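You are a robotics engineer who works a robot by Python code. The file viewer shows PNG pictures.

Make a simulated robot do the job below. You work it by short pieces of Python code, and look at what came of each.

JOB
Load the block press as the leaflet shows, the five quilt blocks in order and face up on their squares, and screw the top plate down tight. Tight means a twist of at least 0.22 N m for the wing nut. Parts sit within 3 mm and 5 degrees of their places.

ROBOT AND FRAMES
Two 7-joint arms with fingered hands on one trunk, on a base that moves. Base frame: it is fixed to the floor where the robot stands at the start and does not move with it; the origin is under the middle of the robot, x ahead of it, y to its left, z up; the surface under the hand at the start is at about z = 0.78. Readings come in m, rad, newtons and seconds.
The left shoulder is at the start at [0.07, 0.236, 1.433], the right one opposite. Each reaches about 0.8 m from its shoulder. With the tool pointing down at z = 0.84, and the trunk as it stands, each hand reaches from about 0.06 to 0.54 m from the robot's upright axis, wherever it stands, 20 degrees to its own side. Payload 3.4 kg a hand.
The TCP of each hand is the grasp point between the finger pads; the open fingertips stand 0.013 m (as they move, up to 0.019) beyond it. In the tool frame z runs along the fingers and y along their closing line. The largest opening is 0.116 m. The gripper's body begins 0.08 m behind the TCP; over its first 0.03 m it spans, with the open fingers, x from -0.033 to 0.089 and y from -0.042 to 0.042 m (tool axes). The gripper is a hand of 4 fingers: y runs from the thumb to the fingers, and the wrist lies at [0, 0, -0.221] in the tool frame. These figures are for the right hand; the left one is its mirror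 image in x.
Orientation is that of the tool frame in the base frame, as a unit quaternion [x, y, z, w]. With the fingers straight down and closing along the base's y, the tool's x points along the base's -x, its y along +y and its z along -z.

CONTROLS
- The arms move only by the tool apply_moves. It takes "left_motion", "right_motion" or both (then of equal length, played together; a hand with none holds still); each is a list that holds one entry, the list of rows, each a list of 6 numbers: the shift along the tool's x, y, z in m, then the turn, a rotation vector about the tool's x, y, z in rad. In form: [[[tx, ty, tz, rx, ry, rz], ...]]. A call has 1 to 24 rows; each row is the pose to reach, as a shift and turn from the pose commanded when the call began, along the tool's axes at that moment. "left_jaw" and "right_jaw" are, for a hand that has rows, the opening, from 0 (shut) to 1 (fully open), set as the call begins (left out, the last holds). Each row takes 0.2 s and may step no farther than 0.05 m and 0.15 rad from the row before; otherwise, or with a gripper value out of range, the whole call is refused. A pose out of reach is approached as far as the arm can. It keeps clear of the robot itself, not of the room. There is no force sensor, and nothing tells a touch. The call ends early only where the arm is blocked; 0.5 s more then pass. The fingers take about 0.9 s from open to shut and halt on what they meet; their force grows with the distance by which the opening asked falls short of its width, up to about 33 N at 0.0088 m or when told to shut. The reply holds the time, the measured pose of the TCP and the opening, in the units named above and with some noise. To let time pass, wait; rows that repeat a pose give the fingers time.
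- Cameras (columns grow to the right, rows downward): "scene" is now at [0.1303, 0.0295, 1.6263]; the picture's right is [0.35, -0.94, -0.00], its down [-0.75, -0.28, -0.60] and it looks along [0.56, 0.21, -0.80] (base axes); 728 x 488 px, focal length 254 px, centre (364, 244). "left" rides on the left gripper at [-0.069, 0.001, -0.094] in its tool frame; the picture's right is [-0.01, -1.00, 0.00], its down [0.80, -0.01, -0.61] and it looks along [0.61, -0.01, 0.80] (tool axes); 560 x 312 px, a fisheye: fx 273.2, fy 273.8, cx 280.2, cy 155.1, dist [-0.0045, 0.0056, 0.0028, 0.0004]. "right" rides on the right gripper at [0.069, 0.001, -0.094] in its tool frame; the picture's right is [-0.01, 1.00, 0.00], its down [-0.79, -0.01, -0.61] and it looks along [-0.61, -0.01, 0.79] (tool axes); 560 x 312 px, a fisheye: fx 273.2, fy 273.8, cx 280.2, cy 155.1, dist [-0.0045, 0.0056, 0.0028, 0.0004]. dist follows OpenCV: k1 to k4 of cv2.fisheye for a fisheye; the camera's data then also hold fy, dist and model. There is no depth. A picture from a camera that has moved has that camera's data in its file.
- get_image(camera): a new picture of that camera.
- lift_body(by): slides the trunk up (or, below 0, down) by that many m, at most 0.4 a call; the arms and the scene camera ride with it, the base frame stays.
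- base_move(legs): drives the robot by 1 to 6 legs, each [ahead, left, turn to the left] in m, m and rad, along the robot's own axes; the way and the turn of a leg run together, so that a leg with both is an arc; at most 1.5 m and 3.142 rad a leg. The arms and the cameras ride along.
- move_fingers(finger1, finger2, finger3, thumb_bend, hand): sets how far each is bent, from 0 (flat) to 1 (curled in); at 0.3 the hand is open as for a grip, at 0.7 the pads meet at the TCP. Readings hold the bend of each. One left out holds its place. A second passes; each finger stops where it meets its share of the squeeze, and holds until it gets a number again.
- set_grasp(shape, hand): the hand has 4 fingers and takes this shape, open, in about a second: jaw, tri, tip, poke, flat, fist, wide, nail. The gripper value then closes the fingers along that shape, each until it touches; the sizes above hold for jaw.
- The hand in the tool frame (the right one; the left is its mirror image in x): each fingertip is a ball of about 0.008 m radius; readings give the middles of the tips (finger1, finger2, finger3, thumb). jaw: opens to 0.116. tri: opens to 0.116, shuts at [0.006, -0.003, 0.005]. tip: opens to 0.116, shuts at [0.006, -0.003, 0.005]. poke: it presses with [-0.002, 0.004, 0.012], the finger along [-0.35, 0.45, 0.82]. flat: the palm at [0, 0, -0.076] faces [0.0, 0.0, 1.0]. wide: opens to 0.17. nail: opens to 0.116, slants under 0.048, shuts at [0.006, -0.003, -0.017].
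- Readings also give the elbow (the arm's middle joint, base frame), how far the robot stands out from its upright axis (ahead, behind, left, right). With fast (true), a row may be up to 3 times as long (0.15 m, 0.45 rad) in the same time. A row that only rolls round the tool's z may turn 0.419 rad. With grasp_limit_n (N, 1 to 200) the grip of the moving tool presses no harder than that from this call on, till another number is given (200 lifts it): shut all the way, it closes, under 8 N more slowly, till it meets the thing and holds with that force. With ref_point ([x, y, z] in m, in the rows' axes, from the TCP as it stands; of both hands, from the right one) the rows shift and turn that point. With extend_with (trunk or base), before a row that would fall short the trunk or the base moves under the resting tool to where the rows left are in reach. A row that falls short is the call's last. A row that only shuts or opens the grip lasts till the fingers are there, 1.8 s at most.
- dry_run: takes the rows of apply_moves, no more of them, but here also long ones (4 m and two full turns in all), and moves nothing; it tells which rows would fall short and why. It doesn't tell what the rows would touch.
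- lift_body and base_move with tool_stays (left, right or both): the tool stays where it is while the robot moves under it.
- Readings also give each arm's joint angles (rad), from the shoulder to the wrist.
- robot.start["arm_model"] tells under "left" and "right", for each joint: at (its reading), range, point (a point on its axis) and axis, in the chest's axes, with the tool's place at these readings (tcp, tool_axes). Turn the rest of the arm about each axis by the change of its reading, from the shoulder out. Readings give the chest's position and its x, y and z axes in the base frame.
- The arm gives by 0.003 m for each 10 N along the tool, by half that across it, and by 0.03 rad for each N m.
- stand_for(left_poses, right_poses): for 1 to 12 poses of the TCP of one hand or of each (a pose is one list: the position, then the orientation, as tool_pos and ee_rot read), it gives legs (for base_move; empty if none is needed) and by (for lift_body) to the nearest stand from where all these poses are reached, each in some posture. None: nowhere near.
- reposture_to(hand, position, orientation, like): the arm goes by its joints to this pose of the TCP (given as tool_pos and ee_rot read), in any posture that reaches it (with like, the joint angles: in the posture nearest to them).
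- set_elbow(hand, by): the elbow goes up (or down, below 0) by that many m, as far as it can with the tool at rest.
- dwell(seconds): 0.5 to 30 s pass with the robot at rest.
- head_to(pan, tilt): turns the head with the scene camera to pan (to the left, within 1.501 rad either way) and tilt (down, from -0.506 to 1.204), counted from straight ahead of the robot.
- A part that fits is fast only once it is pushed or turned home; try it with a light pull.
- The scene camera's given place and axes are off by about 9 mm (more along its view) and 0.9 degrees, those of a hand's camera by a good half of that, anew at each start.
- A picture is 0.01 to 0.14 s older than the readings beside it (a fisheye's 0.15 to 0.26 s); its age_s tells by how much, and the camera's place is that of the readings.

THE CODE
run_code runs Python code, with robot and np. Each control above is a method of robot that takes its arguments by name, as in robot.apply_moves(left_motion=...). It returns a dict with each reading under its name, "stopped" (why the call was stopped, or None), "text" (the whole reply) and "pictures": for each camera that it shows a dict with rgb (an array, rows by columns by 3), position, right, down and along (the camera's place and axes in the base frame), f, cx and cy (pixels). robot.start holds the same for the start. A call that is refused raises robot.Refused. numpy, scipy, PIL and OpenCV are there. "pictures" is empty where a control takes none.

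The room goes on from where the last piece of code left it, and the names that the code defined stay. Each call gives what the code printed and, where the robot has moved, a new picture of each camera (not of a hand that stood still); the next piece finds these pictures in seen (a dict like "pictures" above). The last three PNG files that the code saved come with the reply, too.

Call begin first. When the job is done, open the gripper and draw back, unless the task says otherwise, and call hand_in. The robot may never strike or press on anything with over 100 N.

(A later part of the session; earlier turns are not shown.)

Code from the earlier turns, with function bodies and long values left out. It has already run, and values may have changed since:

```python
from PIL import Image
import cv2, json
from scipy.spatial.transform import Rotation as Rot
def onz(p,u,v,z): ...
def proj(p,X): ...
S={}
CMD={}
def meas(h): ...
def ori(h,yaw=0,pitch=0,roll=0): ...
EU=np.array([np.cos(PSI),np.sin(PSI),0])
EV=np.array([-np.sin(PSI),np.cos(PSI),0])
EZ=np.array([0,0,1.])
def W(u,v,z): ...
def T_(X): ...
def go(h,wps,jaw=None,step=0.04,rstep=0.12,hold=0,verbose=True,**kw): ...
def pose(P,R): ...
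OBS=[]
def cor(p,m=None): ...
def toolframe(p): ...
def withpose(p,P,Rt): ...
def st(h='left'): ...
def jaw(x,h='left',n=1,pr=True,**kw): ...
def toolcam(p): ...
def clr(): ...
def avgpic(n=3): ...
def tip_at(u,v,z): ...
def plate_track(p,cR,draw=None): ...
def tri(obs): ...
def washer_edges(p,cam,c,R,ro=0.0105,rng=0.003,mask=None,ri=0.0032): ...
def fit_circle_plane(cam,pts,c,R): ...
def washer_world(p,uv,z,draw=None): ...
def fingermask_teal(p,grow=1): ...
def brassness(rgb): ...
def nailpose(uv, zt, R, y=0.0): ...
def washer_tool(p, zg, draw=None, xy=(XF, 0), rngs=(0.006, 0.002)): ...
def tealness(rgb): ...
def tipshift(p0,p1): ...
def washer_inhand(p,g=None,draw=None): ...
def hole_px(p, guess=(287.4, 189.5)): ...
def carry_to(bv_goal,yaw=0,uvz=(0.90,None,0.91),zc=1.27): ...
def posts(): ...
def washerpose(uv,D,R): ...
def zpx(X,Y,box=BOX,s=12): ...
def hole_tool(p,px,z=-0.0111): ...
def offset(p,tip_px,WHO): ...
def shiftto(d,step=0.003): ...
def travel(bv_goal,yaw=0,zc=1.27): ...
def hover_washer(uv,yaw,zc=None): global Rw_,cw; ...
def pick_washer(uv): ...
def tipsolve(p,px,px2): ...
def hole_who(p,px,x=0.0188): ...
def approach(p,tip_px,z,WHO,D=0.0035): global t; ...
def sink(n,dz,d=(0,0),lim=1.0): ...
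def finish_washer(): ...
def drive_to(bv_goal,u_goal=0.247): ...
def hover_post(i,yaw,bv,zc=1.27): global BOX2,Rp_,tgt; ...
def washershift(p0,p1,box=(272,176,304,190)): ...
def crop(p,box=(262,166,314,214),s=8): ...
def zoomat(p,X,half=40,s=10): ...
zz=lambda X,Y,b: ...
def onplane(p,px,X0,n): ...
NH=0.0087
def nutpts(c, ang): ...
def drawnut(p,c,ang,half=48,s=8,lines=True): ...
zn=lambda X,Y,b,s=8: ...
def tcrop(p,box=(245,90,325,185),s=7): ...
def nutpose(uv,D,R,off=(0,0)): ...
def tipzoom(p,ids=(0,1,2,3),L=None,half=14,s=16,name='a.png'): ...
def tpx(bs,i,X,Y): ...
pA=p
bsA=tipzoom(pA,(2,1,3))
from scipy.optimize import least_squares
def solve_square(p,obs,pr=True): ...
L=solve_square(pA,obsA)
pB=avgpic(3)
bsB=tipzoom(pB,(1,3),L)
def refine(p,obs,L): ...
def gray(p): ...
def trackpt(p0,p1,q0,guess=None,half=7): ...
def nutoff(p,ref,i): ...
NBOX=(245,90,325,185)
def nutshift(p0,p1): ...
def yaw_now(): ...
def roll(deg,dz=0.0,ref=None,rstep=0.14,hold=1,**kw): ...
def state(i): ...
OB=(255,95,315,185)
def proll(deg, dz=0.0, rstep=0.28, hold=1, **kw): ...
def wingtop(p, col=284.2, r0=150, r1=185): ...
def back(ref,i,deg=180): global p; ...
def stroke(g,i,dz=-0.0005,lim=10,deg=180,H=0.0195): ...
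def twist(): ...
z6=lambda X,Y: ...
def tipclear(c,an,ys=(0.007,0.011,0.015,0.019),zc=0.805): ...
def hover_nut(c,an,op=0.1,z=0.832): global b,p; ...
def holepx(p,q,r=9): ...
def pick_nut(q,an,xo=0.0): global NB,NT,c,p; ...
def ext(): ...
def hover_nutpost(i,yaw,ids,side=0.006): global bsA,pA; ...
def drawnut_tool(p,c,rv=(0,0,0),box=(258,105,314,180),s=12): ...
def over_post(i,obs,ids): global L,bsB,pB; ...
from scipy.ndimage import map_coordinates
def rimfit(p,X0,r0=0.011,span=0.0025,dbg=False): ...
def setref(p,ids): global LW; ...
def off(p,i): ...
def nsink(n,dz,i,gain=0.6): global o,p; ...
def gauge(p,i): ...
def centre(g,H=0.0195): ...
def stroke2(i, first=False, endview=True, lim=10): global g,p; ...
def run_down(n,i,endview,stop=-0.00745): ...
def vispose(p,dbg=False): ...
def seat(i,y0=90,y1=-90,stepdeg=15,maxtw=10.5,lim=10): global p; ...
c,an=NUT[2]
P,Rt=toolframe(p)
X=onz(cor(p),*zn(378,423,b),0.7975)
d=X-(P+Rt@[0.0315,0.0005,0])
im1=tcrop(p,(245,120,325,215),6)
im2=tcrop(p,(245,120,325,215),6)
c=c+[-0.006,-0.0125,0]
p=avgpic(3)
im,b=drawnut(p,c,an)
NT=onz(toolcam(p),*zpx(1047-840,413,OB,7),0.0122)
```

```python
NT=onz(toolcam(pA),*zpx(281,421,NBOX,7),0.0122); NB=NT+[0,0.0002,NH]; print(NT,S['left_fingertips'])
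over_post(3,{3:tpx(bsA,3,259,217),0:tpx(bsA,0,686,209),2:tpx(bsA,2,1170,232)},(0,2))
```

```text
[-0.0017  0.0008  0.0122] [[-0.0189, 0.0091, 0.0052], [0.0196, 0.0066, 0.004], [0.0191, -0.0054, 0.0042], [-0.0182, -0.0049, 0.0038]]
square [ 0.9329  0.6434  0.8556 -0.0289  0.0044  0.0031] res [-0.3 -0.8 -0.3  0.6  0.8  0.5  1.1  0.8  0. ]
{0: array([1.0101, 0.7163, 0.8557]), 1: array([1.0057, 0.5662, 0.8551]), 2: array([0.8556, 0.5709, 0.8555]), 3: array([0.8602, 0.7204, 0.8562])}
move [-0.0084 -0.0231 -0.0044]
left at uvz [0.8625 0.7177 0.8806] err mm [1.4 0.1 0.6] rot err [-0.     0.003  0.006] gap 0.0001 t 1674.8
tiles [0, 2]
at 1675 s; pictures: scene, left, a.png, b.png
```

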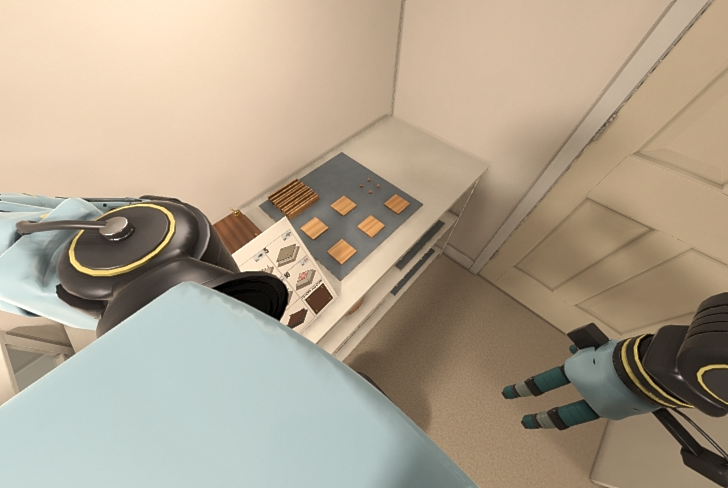

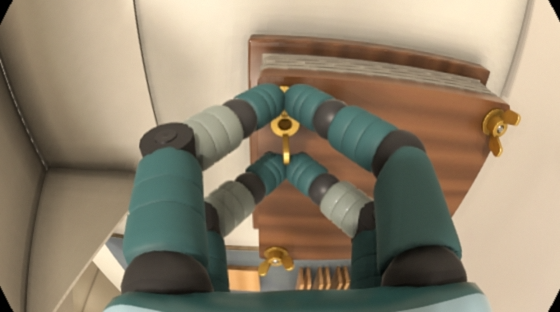

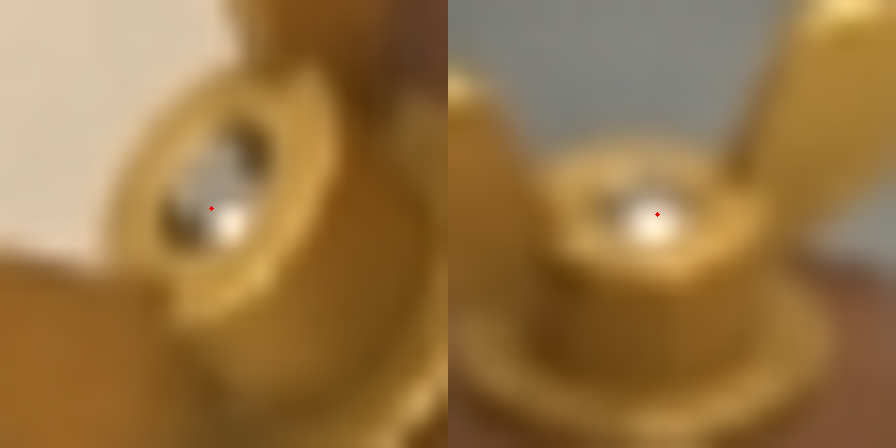

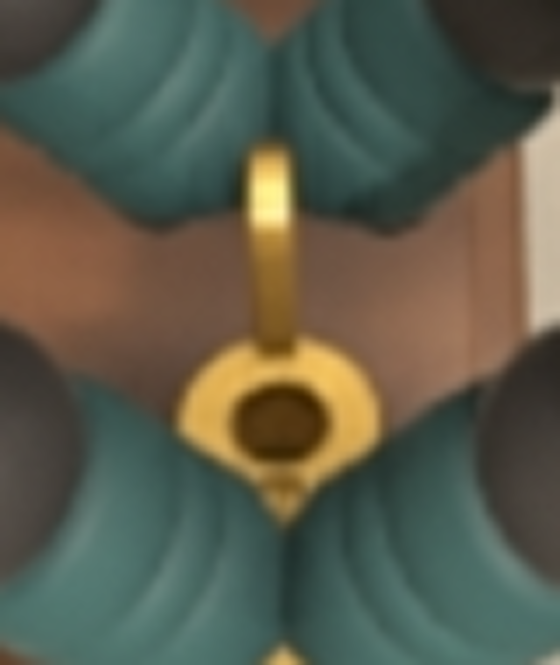

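```python
refB=(pB,{0:tpx(bsB,0,213,187),2:tpx(bsB,2,649,210)})
print({k:trackpt(pA,pB,proj(cor(pA),[L[k]])[0],refB[1][k],half=6)-refB[1][k] for k in (2,0)})
o=off(pB,3); dz0=o[2]-T_(CMD['left'][0]+CMD['left'][1].apply(NB)-L[3])[2]; print(o*1e3,dz0)
nsink(8,0.0011,3)
```

```text
{2: array([ 0.5299, -0.008 ]), 0: array([ 0.1208, -0.2008])}
[-0.1727 -0.2895  3.6958] 0.0007718505824629851
vis [ 0.14 -0.63  2.77] cmd [ 0.06 -1.    1.82] [ 0.01 -0.01]
vis [-0.18  0.21  1.88] cmd [-0.02 -0.62  0.72] [ 0.02 -0.01]
vis [-0.01 -0.15  0.24] cmd [ 0.08 -0.75 -0.38] [ 0.21 -0.03]
vis [-0.36  0.59 -0.67] cmd [ 0.09 -0.66 -1.48] [ 0.22 -0.17]
vis [ 0.05  0.01 -1.82] cmd [ 0.3  -1.01 -2.58] [ 0.19 -0.16]
vis [ 0.59 -0.27 -2.84] cmd [ 0.28 -1.01 -3.68] [ 0.07 -0.18]
vis [-0.63 -0.41 -3.67] cmd [-0.08 -0.85 -4.78] [0.3  0.37]
vis [-0.37 -0.83 -5.2 ] cmd [ 0.3  -0.6  -5.88] [0.29 0.66]
at 1684 s; pictures: scene, left, a.png
```

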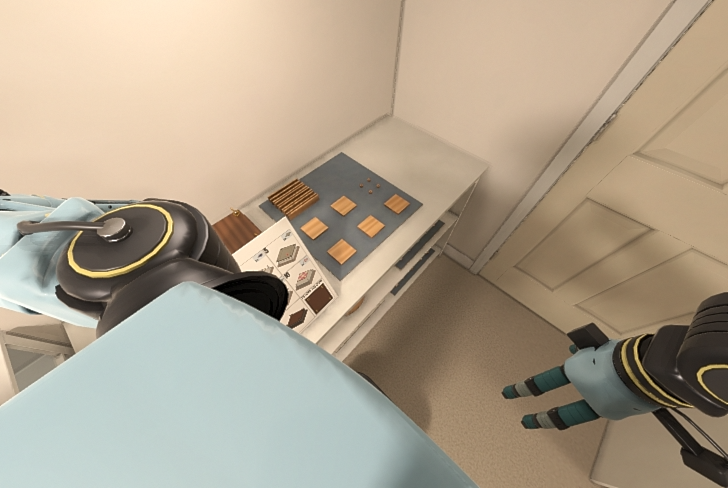

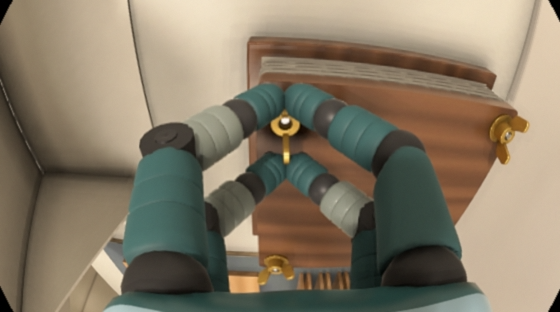

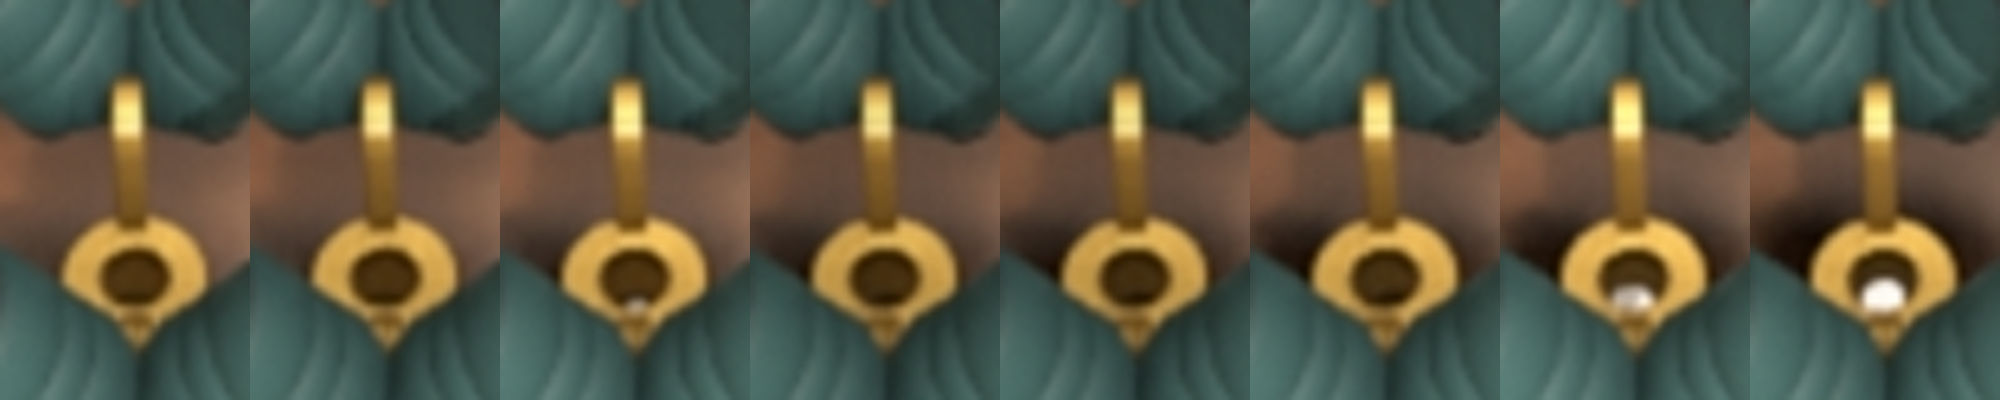

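```python
jaw(0.28,n=2); p=avgpic(2); g=gauge(p,3); ims=[tcrop(p,OB,6)]
for k in range(2):
    stroke2(3,first=True); ims.append(tcrop(p,OB,6))
Image.fromarray(np.hstack(ims)).save('a.png'); print(clr())
```

```text
jaw 0.28 bend [0.59, 0.59, 0.59, 0.59] gap 0.0331 [[-0.019, 0.0245, 0.0039], [0.0192, 0.0237, 0.0041], [0.0191, -0.0239, 0.0036], [-0.0193, -0.025, 0.0041]] t 1685.4
gauge base -4.64  post in tool [-2.1  0.9 15.2]  tcp over base 19.87 lag 3 t 1686
   twist [ 5.7 13.8 13.9] q [1.566, -0.721, -2.161]
gauge base -5.35  post in tool [ 1.1  0.7 14.3]  tcp over base 19.61 lag 5 t 1696
   twist [ 5.2 12.4 14.1] q [1.569, -0.728, -2.169]
gauge base -5.86  post in tool [-0.1  0.3 12.5]  tcp over base 18.35 lag 6 t 1707
0.159
at 1707 s; pictures: scene, left, a.png
```

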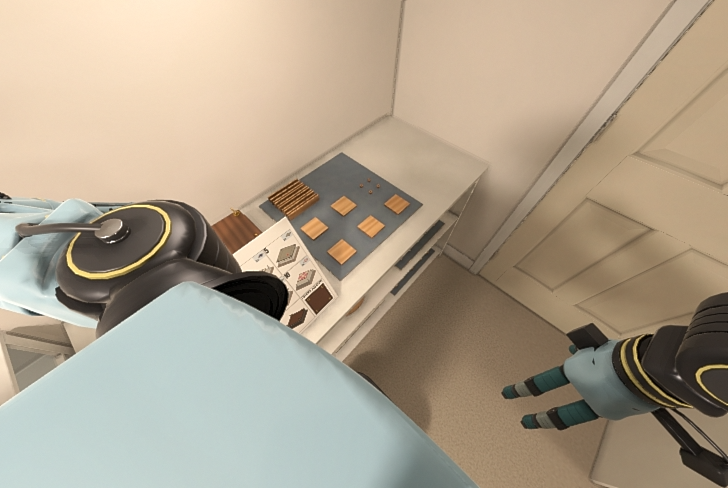

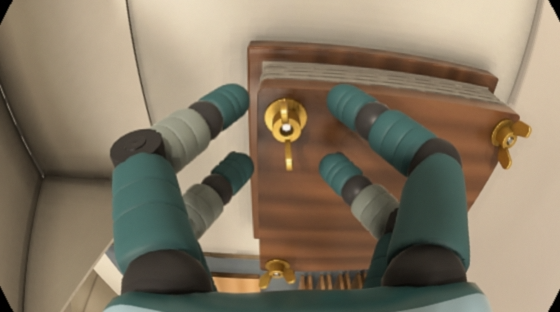

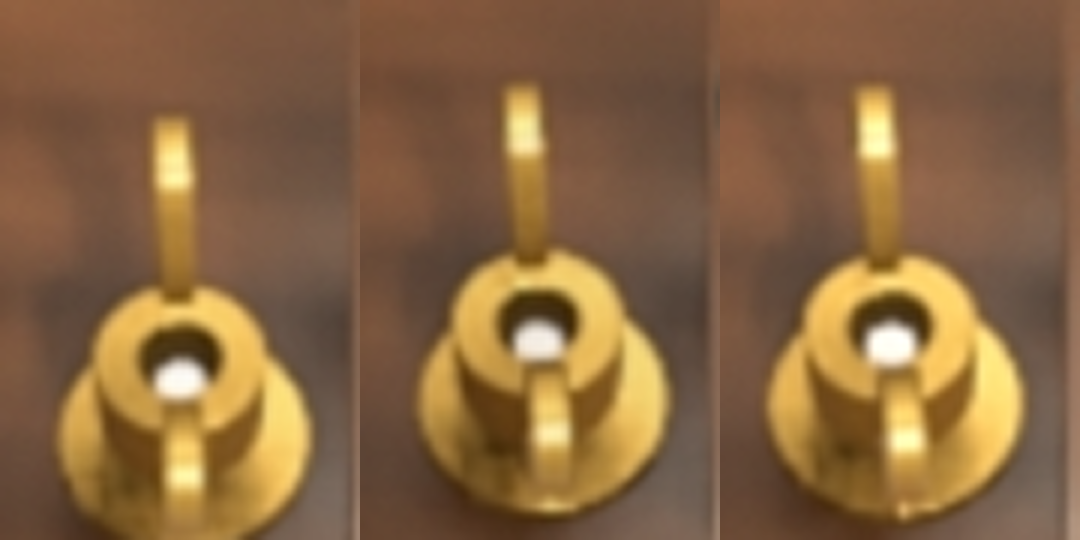

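```python
run_down(6,3,True,stop=-0.0092)
def seat(i,y0=90,y1=-90,stepdeg=15,maxtw=10.5,lim=10):
    global p
    if abs(y0-yaw_now())>0.5: proll(y0-yaw_now(),0,rstep=0.4)
    jaw(0.0,n=1,pr=False,grasp_limit_n=lim); log=[]; hit=False
    while yaw_now()>y1+1:
        proll(-stepdeg,-0.001*stepdeg/360,rstep=0.14,hold=0); tw=twist(); log.append(round(float(tw[0]),1))
        if tw[0]>maxtw or min(tw[1:])<10: hit=True; break
    print('yaw',round(yaw_now()),log,np.round(tw,1)); jaw(0.28,n=1,pr=False); return hit
if abs(g[3])<12:
  for k in range(4):
    centre(g)
    if seat(3): break
    p=avgpic(2); g=gauge(p,3)
p=avgpic(2); Image.fromarray(tcrop(p,(235,85,335,185),6)).save('b.png')
```

```text
twist [ 8.1 11.5 13. ] q [1.583, -0.721, -2.162]
gauge base -6.71  post in tool [-0.6  0.6 13.3]  tcp over base 20.02 lag 6 t 1716
   twist [ 6.6 11.6 14.7] q [1.557, -0.731, -2.164]
gauge base -7.00  post in tool [ 0.4  0.9 11.9]  tcp over base 18.95 lag 6 t 1726
   twist [ 6.8 12.4 13.8] q [1.562, -0.726, -2.168]
gauge base -7.43  post in tool [-0.1  1.2 11.6]  tcp over base 18.99 lag 6 t 1735
   twist [ 4.7 13.3 12.7] q [1.574, -0.728, -2.173]
gauge base -8.11  post in tool [-0.   0.5 11.5]  tcp over base 19.66 lag 5 t 1745
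   twist [ 3.6 14.  13. ] q [1.571, -0.714, -2.173]
gauge base -8.32  post in tool [-0.3  0.4 11. ]  tcp over base 19.33 lag 4 t 1754
   twist [ 3.8 13.5 13.5] q [1.55, -0.71, -2.157]
gauge base -8.69  post in tool [-0.1  0.1 10.5]  tcp over base 19.18 lag 4 t 1764
yaw -90 [5.1, 5.1, 6.0, 6.0, 6.0, 3.4, 4.3, 4.3, 3.6, 3.6, 3.6, 3.6] [ 3.6 12.9 13.5]
gauge base -9.59  post in tool [ 0.3 -0.3 10.2]  tcp over base 19.77 lag 4 t 1783
yaw -90 [2.9, 2.9, 3.4, 2.8, 2.8, 2.8, 2.8, 2.8, 2.8, 2.8, 4.1, 4.1] [ 4.1 11.5 14.3]
gauge base -10.74  post in tool [-0.3  0.4 10.2]  tcp over base 20.90 lag 7 t 1801
yaw 30 [6.4, 9.4, 9.2, 10.8] [10.8  9.2 13.1]
at 1813 s; pictures: scene, left, a.png, b.png
```

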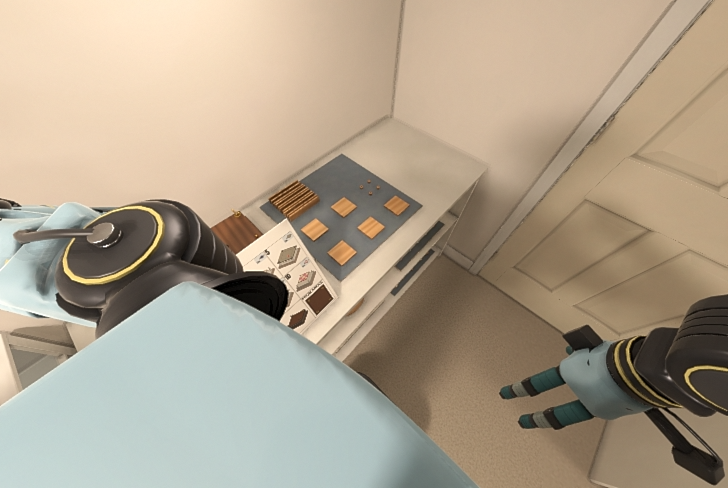

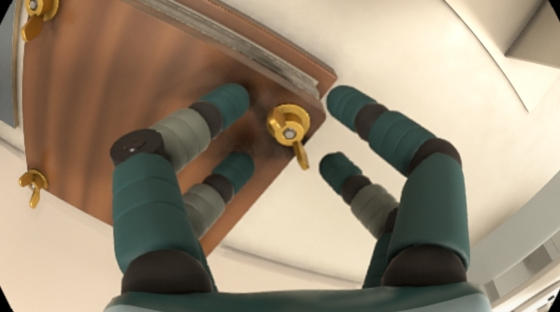

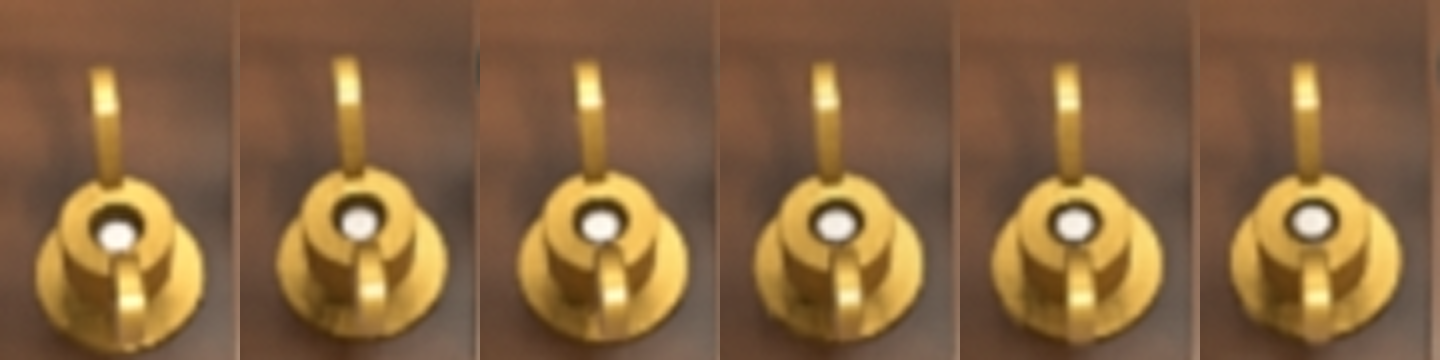

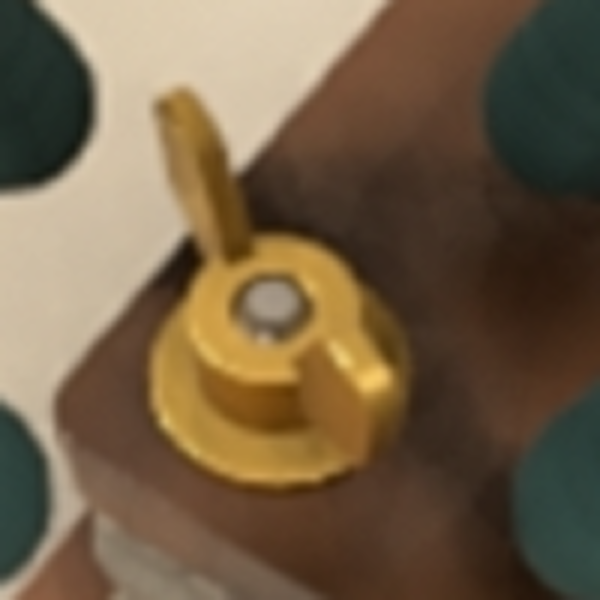

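```python
XT=0.019
def tightpose(X,yaw,h): 
    R=ori('left',np.radians(yaw)); return X+h*EZ-R.apply([XT,0.0003,0]),R
def nutview(p,X,wy,half=44,s=9):
    global b
    im,b=drawnut(p,T_(X),np.radians(wy),half=half,s=s); return im
X=L[3]-0.0005*EZ; WY=53
shiftto([0,0,0.02],0.006)
P_,R_=tightpose(X,WY-35,0.03); go('left',[(P_,R_,0.008)],rstep=0.1,hold=1,verbose=False)
P_,R_=tightpose(X,WY-35,0.0085); go('left',[(P_,R_,0.005)],hold=2); st()
p=avgpic(3); Image.fromarray(nutview(p,X,WY)).save('a.png')
```

```text
left at uvz [0.8418 0.7131 0.8663] err mm [-0.2 -1.6  2.1] rot err [-0.001  0.004  0.001] gap 0.0325 t 1816.4
q [1.541, 2.225, -2.398, 1.67, 1.489, -0.723, -0.195] elbow [0.7219 0.8743 1.3177] chest z 1.3336
at 1817 s; pictures: scene, left, a.png
```

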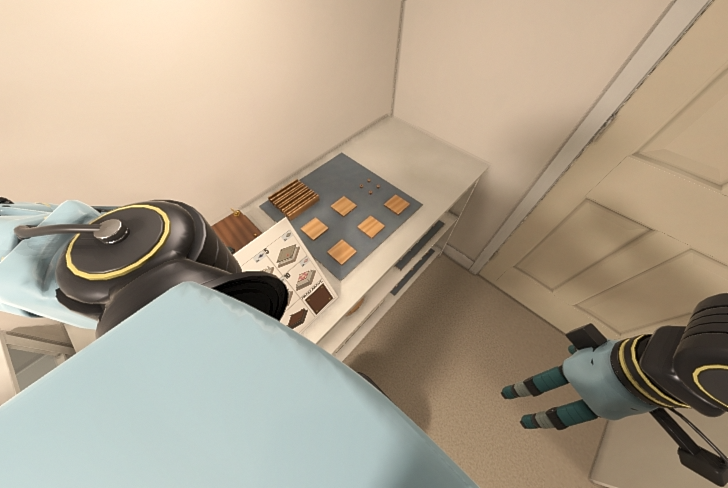

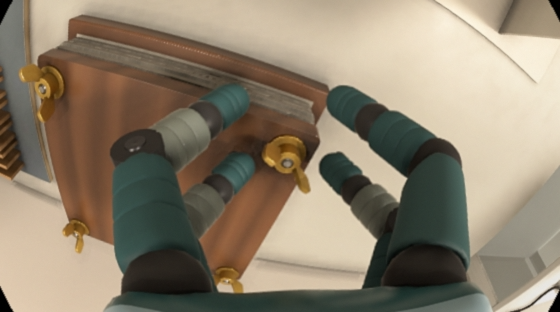

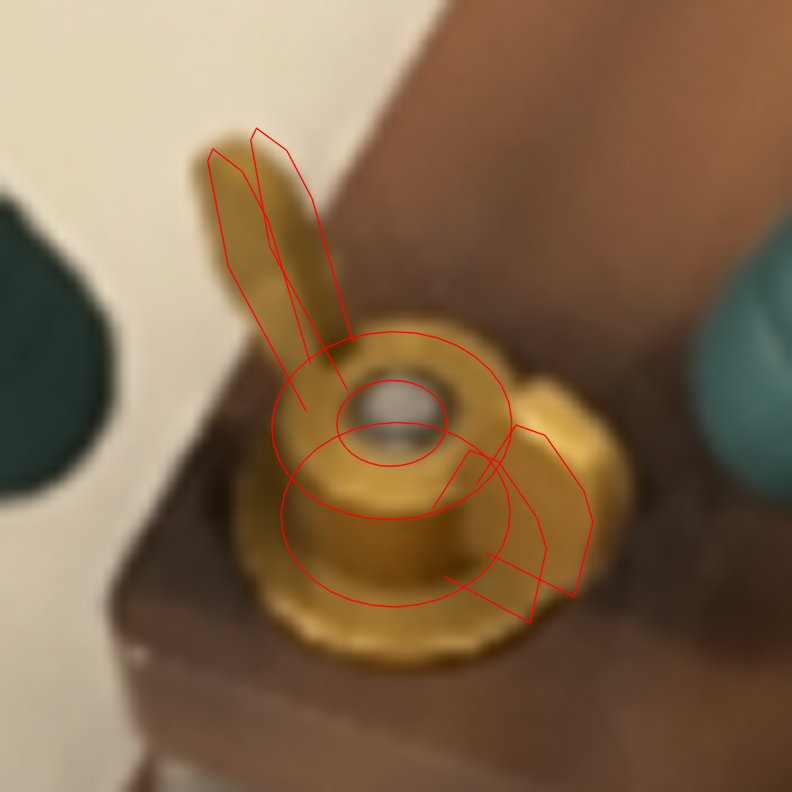

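```python
pT=p; bsT=tipzoom(pT,(3,2,1,0),L,half=16,s=14)
```

```text
tiles [3, 2, 1, 0]
at 1817 s; pictures: a.png
```

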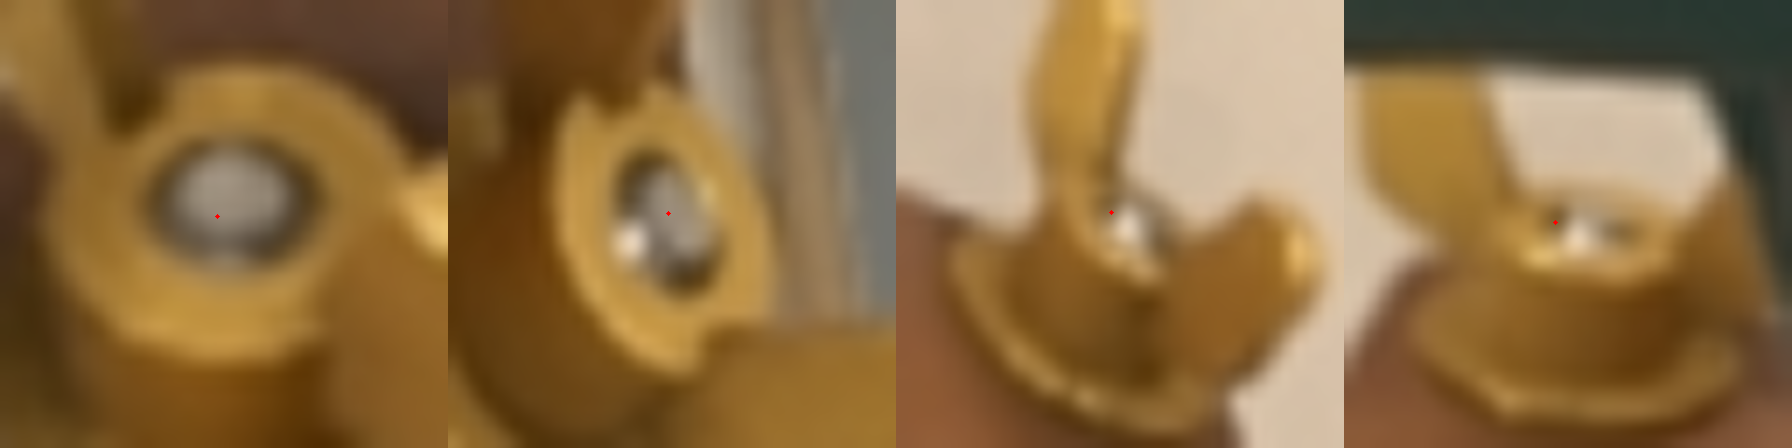

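```python
L=solve_square(pT,{3:tpx(bsT,3,230,194),2:tpx(bsT,2,674,213),1:tpx(bsT,1,1136,213),0:tpx(bsT,0,1586,221)})
P,Rt=toolframe(pT); e=Rt.T@(L[3]-P); print('tip in tool',e*1e3)
GR=np.stack(np.meshgrid(np.linspace(-6,6,21),np.linspace(-6,6,21)),-1).reshape(-1,2); GR=GR[np.hypot(*GR.T)<=6.1]*1e-3; GR3=GR[:,:1]*EU+GR[:,1:]*EV
def patch(g_,cam,X):
    px=proj(cam,X+GR3); v=map_coordinates(g_,[px[:,1],px[:,0]],order=1,mode='nearest'); return (v-v.mean())/(v.std()+1e-6)
def planetrack(p0,cam0,p1,cam1,X,rng=3):
    T=patch(gray(p0),cam0,X); g1=gray(p1); f=lambda d: patch(g1,cam1,X+W(d[0],d[1],0)*1e-3)-T
    best=min((np.mean(f((a,b_))**2),a,b_) for a in np.arange(-rng,rng+.1,1) for b_ in np.arange(-rng,rng+.1,1))
    s=least_squares(f,best[1:],jac=lambda q:np.stack([(f(q+[.2,0])-f(q-[.2,0]))/.4,(f(q+[0,.2])-f(q-[0,.2]))/.4],1))
    return proj(cam1,[X+W(s.x[0],s.x[1],0)*1e-3])[0],float(np.mean(s.fun**2))
def relpose(p0,pose0,p1,ids,guess=None):
    # tool pose in the press frame at p1, from the pose at p0 and the commanded motion
    P0,R0=pose0; (Pa,Ra),(Pb,Rb)=p0['cmd'],p1['cmd']
    Pg=P0+R0@Ra.inv().apply(Pb-Pa); Rg=R0@(Ra.inv()*Rb).as_matrix()
    cam0=cor(withpose(p0,P0,R0))
    for it in range(2):
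        cam1=cor(withpose(p1,Pg,Rg)); obs={}
        for k in ids:
            q=proj(cam1,[L[k]])[0]
            if min(q[0],560-q[0],q[1],290-q[1])<8: continue
            q,err=planetrack(p0,cam0,p1,cam1,L[k],rng=4 if it==0 else 1)
            if err<0.45: obs[k]=q
        Pi,Ri=Pg,Rg
        def pose(x): return Pi+x[:3],Rot.from_rotvec(x[3:]).as_matrix()@Ri
        def f(x):
            P,Rt=pose(x); cam=cor(withpose(p1,P,Rt))
            return np.r_[np.concatenate([(proj(cam,[L[i]])[0]-obs[i])/0.1 for i in obs]),x[:3]/0.002,x[3:5]/0.002,x[5]/0.03]
        s=least_squares(f,np.zeros(6),x_scale=1e-3); Pg,Rg=pose(s.x)
    return (Pg,Rg),list(obs),float(np.abs(s.fun[:-6]).max()*0.1)
def yaw_of(Rt): x=T_(Rt[:,0]); return np.degrees(np.arctan2(x[1],x[0]))
def log(tag,ids):
    global p,pprev,pose
    p=avgpic(3); pose,used,res=relpose(pprev,pose,p,ids); pprev=p; tp=np.array(S['left_fingertips'])*1e3; P,R=meas('left')
    print(tag,'cmd %.1f vis-cmd %.2f read-cmd %.2f'%(yaw_now(),yaw_of(pose[1])-yaw_now(),np.degrees((R*CMD['left'][1].inv()).as_rotvec()[2])),used,round(res,2),'tip',np.round(pose[1].T@(L[cur]-pose[0])*1e3,1),'f2',tp[1],'f3',tp[2])
cur=3; pprev=pT; pose=(P,Rt)
go('left',[(CMD['left'][0]+CMD['left'][1].apply(e-[XT,0.0003,0.0072]),None,0.002)],hold=1,verbose=False)
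ids=(2,1,0,3); log('open',ids); TB=(235,125,335,205); ims=[tcrop(p,TB,5)]
jaw(0.0,n=1,pr=False,grasp_limit_n=20); log('shut',(2,1,0)); ims.append(tcrop(p,TB,5))
for k in range(2):
    roll(-6,0,ref=(XT,0.0003,0),rstep=0.04); log('roll',(2,1,0)); ims.append(tcrop(p,TB,5))
Image.fromarray(np.hstack(ims)).save('a.png')
```

```text
square [ 0.9336  0.6425  0.8556 -0.0401 -0.0003 -0.0002] res [ 0.2 -0.3 -0.1  0.4  0.1 -0.4 -0.4  0.3 -0.1 -0.   0. ]
tip in tool [21.3514 -0.9753 10.459 ]
open cmd 18.0 vis-cmd 0.09 read-cmd 0.08 [2, 1, 3] 0.0 tip [19.9  0.9  6.9] f2 [19.2 24.4  5.1] f3 [ 18.5 -23.7   4.9]
shut cmd 18.0 vis-cmd -0.04 read-cmd 0.08 [2, 1] 0.0 tip [19.4  1.5  9. ] f2 [19.3  8.   1.7] f3 [20.  -6.6  1.6]
roll cmd 12.0 vis-cmd 0.12 read-cmd 0.55 [2, 1] 0.0 tip [18.7  2.9 10.6] f2 [18.4  8.3  3.7] f3 [18.9 -4.7  1.7]
roll cmd 6.0 vis-cmd 0.09 read-cmd 0.70 [2, 1] 0.0 tip [18.8  3.3 10. ] f2 [18.4  8.3  3.7] f3 [18.9 -4.7  1.7]
at 1824 s; pictures: scene, left, a.png
```

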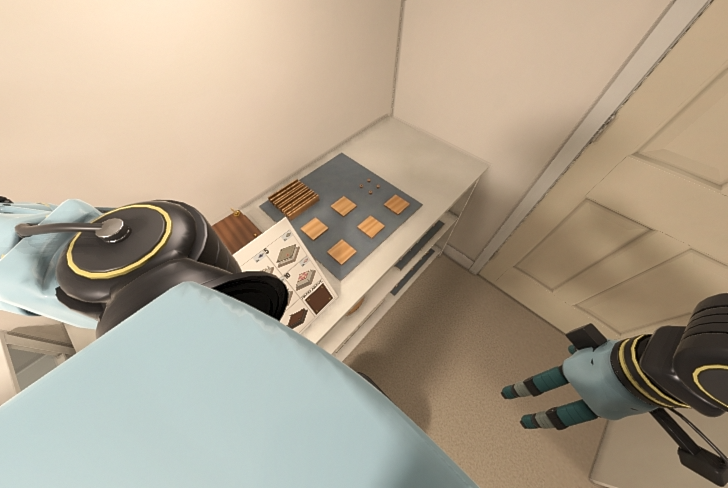

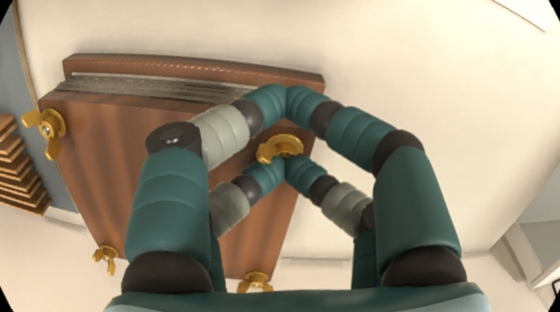

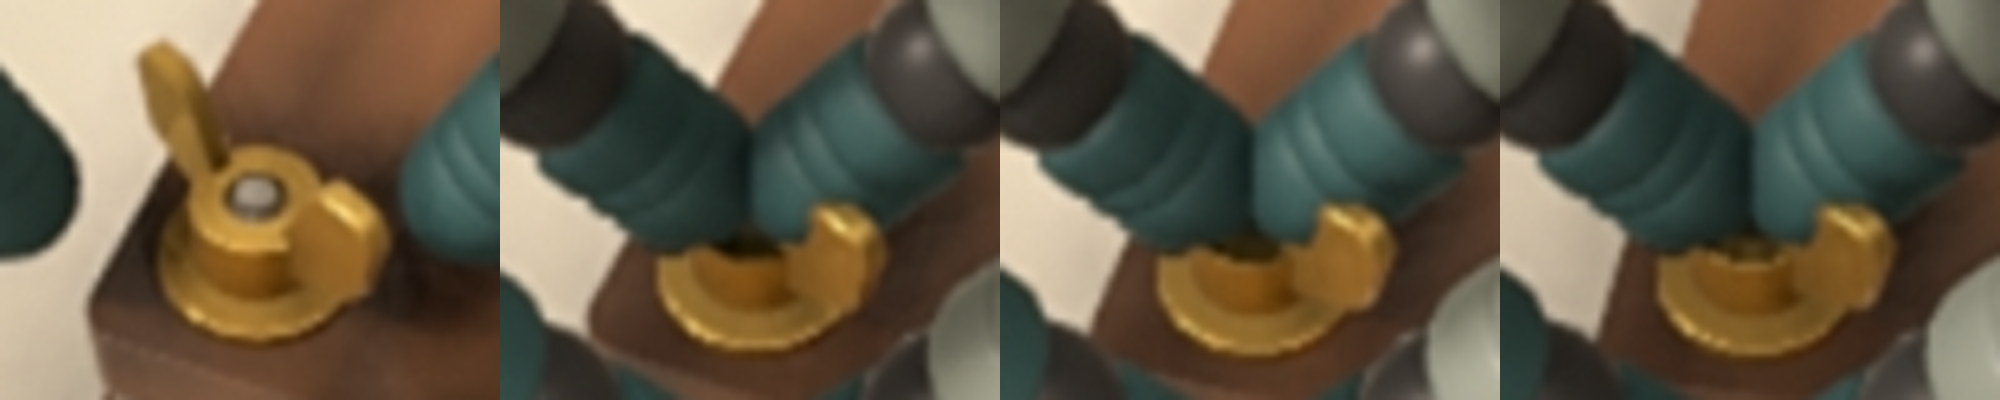

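```python
jaw(0.28,n=2,pr=False,grasp_limit_n=200); ids=(2,1,0,3); log('open',ids)
roll(12,0,ref=(XT,0.0003,0),rstep=0.08); log('back',ids)
e=pose[1].T@(L[3]-pose[0]); go('left',[(CMD['left'][0]+CMD['left'][1].apply(e-[XT,0.0003,0.008]),None,0.002)],hold=1,verbose=False); log('centred',ids); ims=[tcrop(p,TB,5)]
jaw(0.11,n=3,pr=False); log('narrow',ids); ims.append(tcrop(p,TB,5))
for k in range(2):
    roll(-7,0,ref=(XT,0.0003,0),rstep=0.04); log('roll',ids); ims.append(tcrop(p,TB,5))
Image.fromarray(np.hstack(ims)).save('a.png')
```

```text
open cmd 6.0 vis-cmd -0.12 read-cmd 0.36 [2, 1] 0.0 tip [19.2  2.1  7.7] f2 [19.3 25.2  5.2] f3 [ 19.  -25.5   4.2]
back cmd 18.0 vis-cmd -0.31 read-cmd 0.08 [2, 1, 0] 0.07 tip [18.9  3.2  8.9] f2 [19.3 25.2  5.2] f3 [ 19.  -25.5   4.2]
centred cmd 18.0 vis-cmd -0.35 read-cmd -0.04 [2, 1, 3] 0.01 tip [18.7 -0.3  7.5] f2 [19.3 25.2  5.2] f3 [ 19.  -25.5   4.2]
narrow cmd 18.0 vis-cmd -0.34 read-cmd 0.08 [2, 1, 3] 0.01 tip [18.8 -0.1  7.8] f2 [18.9 15.   4.6] f3 [ 18.1 -15.4   5.6]
roll cmd 11.0 vis-cmd -0.45 read-cmd 0.06 [2, 1, 3] 0.02 tip [19.2  1.   7.6] f2 [18.9 15.   4.6] f3 [ 18.6 -14.4   4.7]
roll cmd 4.0 vis-cmd 0.00 read-cmd 0.53 [2, 1] 0.0 tip [18.8  0.7  6.7] f2 [18.9 15.   4.6] f3 [ 18.6 -14.4   4.7]
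at 1834 s; pictures: scene, left, a.png
```

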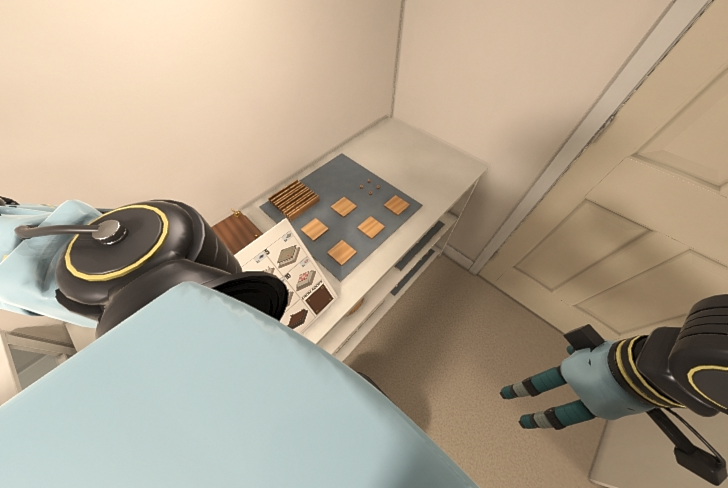

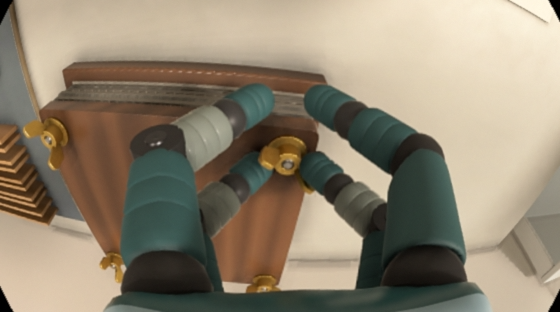

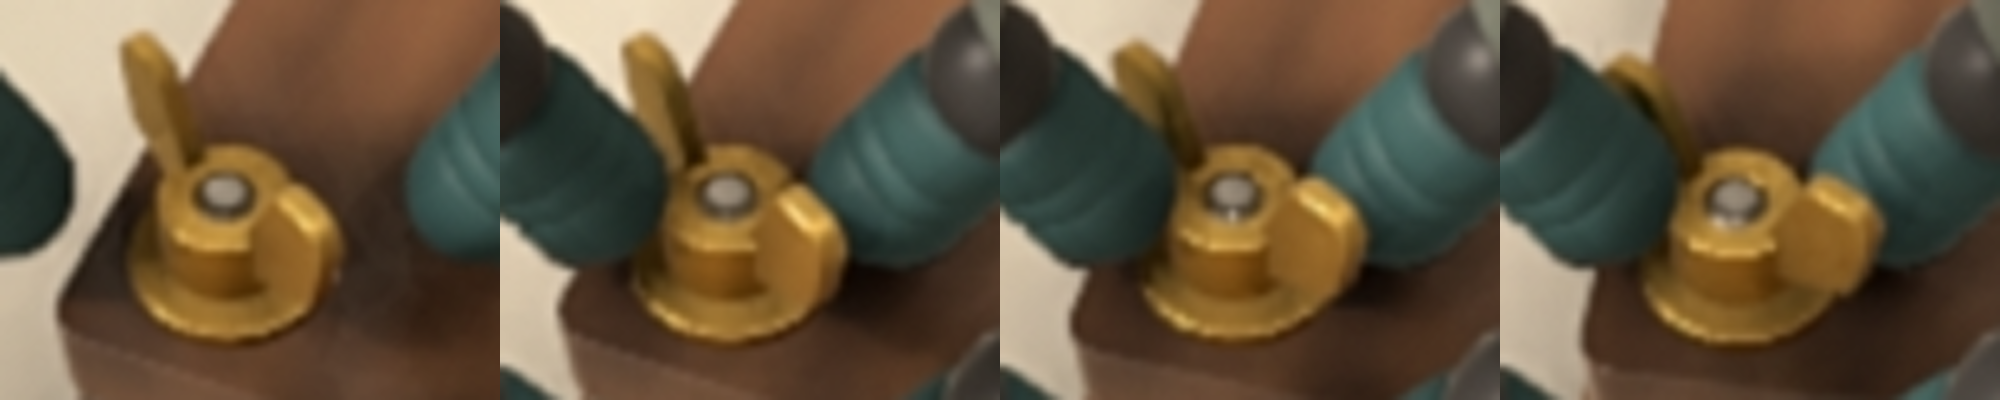

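```python
ims=[]
for k in range(4):
    roll(-6,0,ref=(XT,0.0003,0),rstep=0.04); log('roll',ids); ims.append(tcrop(p,TB,5))
    tp=np.array(S['left_fingertips'])*1e3
    if tp[1,1]-tp[2,1]>33 or abs(yaw_of(pose[1])-yaw_now())>1.0: break
Image.fromarray(np.hstack(ims)).save('a.png')
```

```text
roll cmd -2.0 vis-cmd 0.07 read-cmd 0.45 [2, 3] 0.0 tip [19.4 -0.2  6.8] f2 [19.  13.1  5.2] f3 [ 18.  -14.4   4.8]
roll cmd -8.0 vis-cmd -0.07 read-cmd 0.24 [2, 3] 0.0 tip [19.3  0.5  6.9] f2 [19.  14.7  5.1] f3 [ 18.  -14.4   4.8]
roll cmd -14.0 vis-cmd 0.18 read-cmd 0.57 [2, 3] 0.0 tip [19.3  0.3  7.1] f2 [19.  14.7  5.1] f3 [ 18.  -14.4   4.8]
roll cmd -20.0 vis-cmd 0.16 read-cmd 0.50 [2, 3] 0.0 tip [20.   0.4  7.1] f2 [19.  14.7  5.1] f3 [ 18.  -14.4   4.8]
at 1841 s; pictures: scene, left, a.png
```

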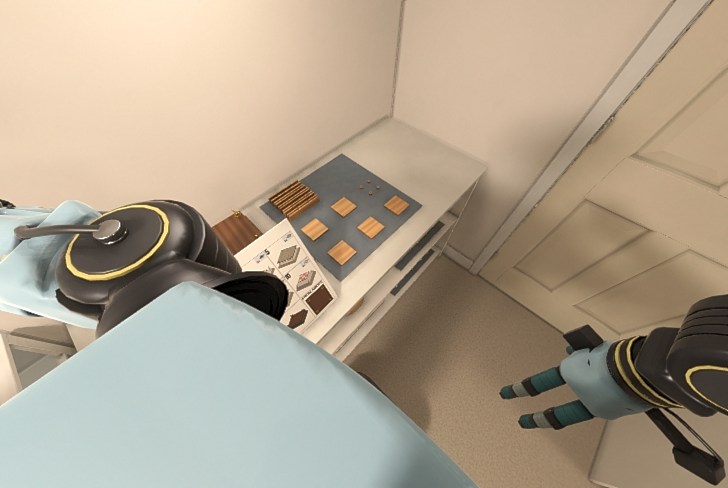

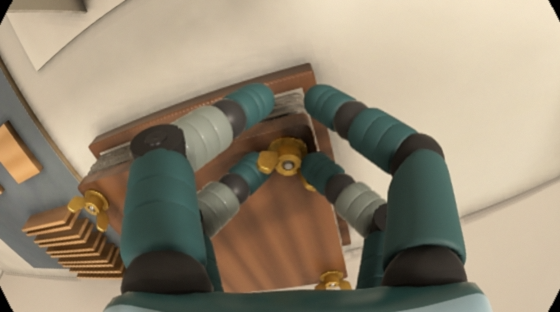

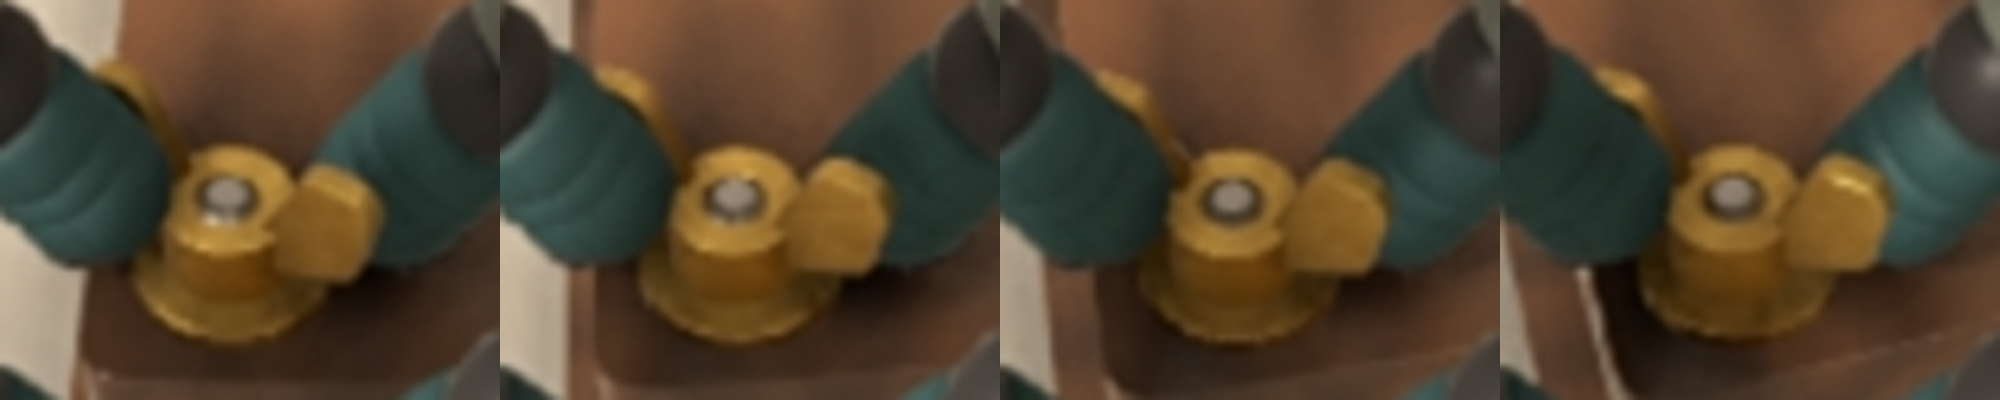

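```python
def tealness(rgb):
    im=rgb.astype(np.float32); return (im[...,1]-im[...,0])/(im.sum(-1)/3+10)
def f3edge(p):
    tl=cv2.GaussianBlur(tealness(p['rgb']),(0,0),0.6); m=np.clip((tl+0.02)/0.2+0.0,0,1)
    # inner edge (columns) and lower edge (rows) of the far -y finger
    inner=318-m[160:170,290:318].sum(1).mean(); lower=166-m[140:166,312:320].sum(0).mean()
    outer2=250+m[168:174,236:250].sum(1).mean()
    return np.round([inner,lower],2)
def log(tag,ids):
    global p,pprev,pose
    p=avgpic(3); pose,used,res=relpose(pprev,pose,p,ids); pprev=p; tp=np.array(S['left_fingertips'])*1e3; P,R=meas('left')
    print(tag,'cmd %.1f vis-cmd %.2f read-cmd %.2f'%(yaw_now(),yaw_of(pose[1])-yaw_now(),np.degrees((R*CMD['left'][1].inv()).as_rotvec()[2])),used,'tip',np.round(pose[1].T@(L[cur]-pose[0])*1e3,1),'f2',tp[1],'f3',tp[2],f3edge(p))
print([f3edge(q) for q in OBS[-21::3]])
ims=[]
for k in range(5):
    roll(-8,-0.00002,ref=(XT,0.0003,0),rstep=0.04); log('roll',ids); ims.append(tcrop(p,TB,4))
    tp=np.array(S['left_fingertips'])*1e3
    if tp[1,1]-tp[2,1]>33 or abs(yaw_of(pose[1])-yaw_now())>1.0: break
Image.fromarray(np.hstack(ims)).save('a.png')
```

```text
[array([303.29, 153.54], dtype=float32), array([301.72, 153.4 ], dtype=float32), array([301.16, 153.14], dtype=float32), array([302.44, 153.12], dtype=float32), array([301.87, 153.23], dtype=float32), array([302.55, 153.13], dtype=float32), array([302.12, 153.23], dtype=float32)]
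roll cmd -28.0 vis-cmd 0.25 read-cmd 0.46 [2, 3] tip [20.2  0.4  7.4] f2 [19.  14.7  5.1] f3 [ 19.4 -14.9   3.7] [301.97 152.33]
roll cmd -36.0 vis-cmd -3.33 read-cmd 0.38 [0, 3] tip [30.4 -0.1 18.8] f2 [19.  14.7  5.1] f3 [ 19.7 -14.6   5.2] [301.85 152.48]
at 1845 s; pictures: scene, left, a.png
```

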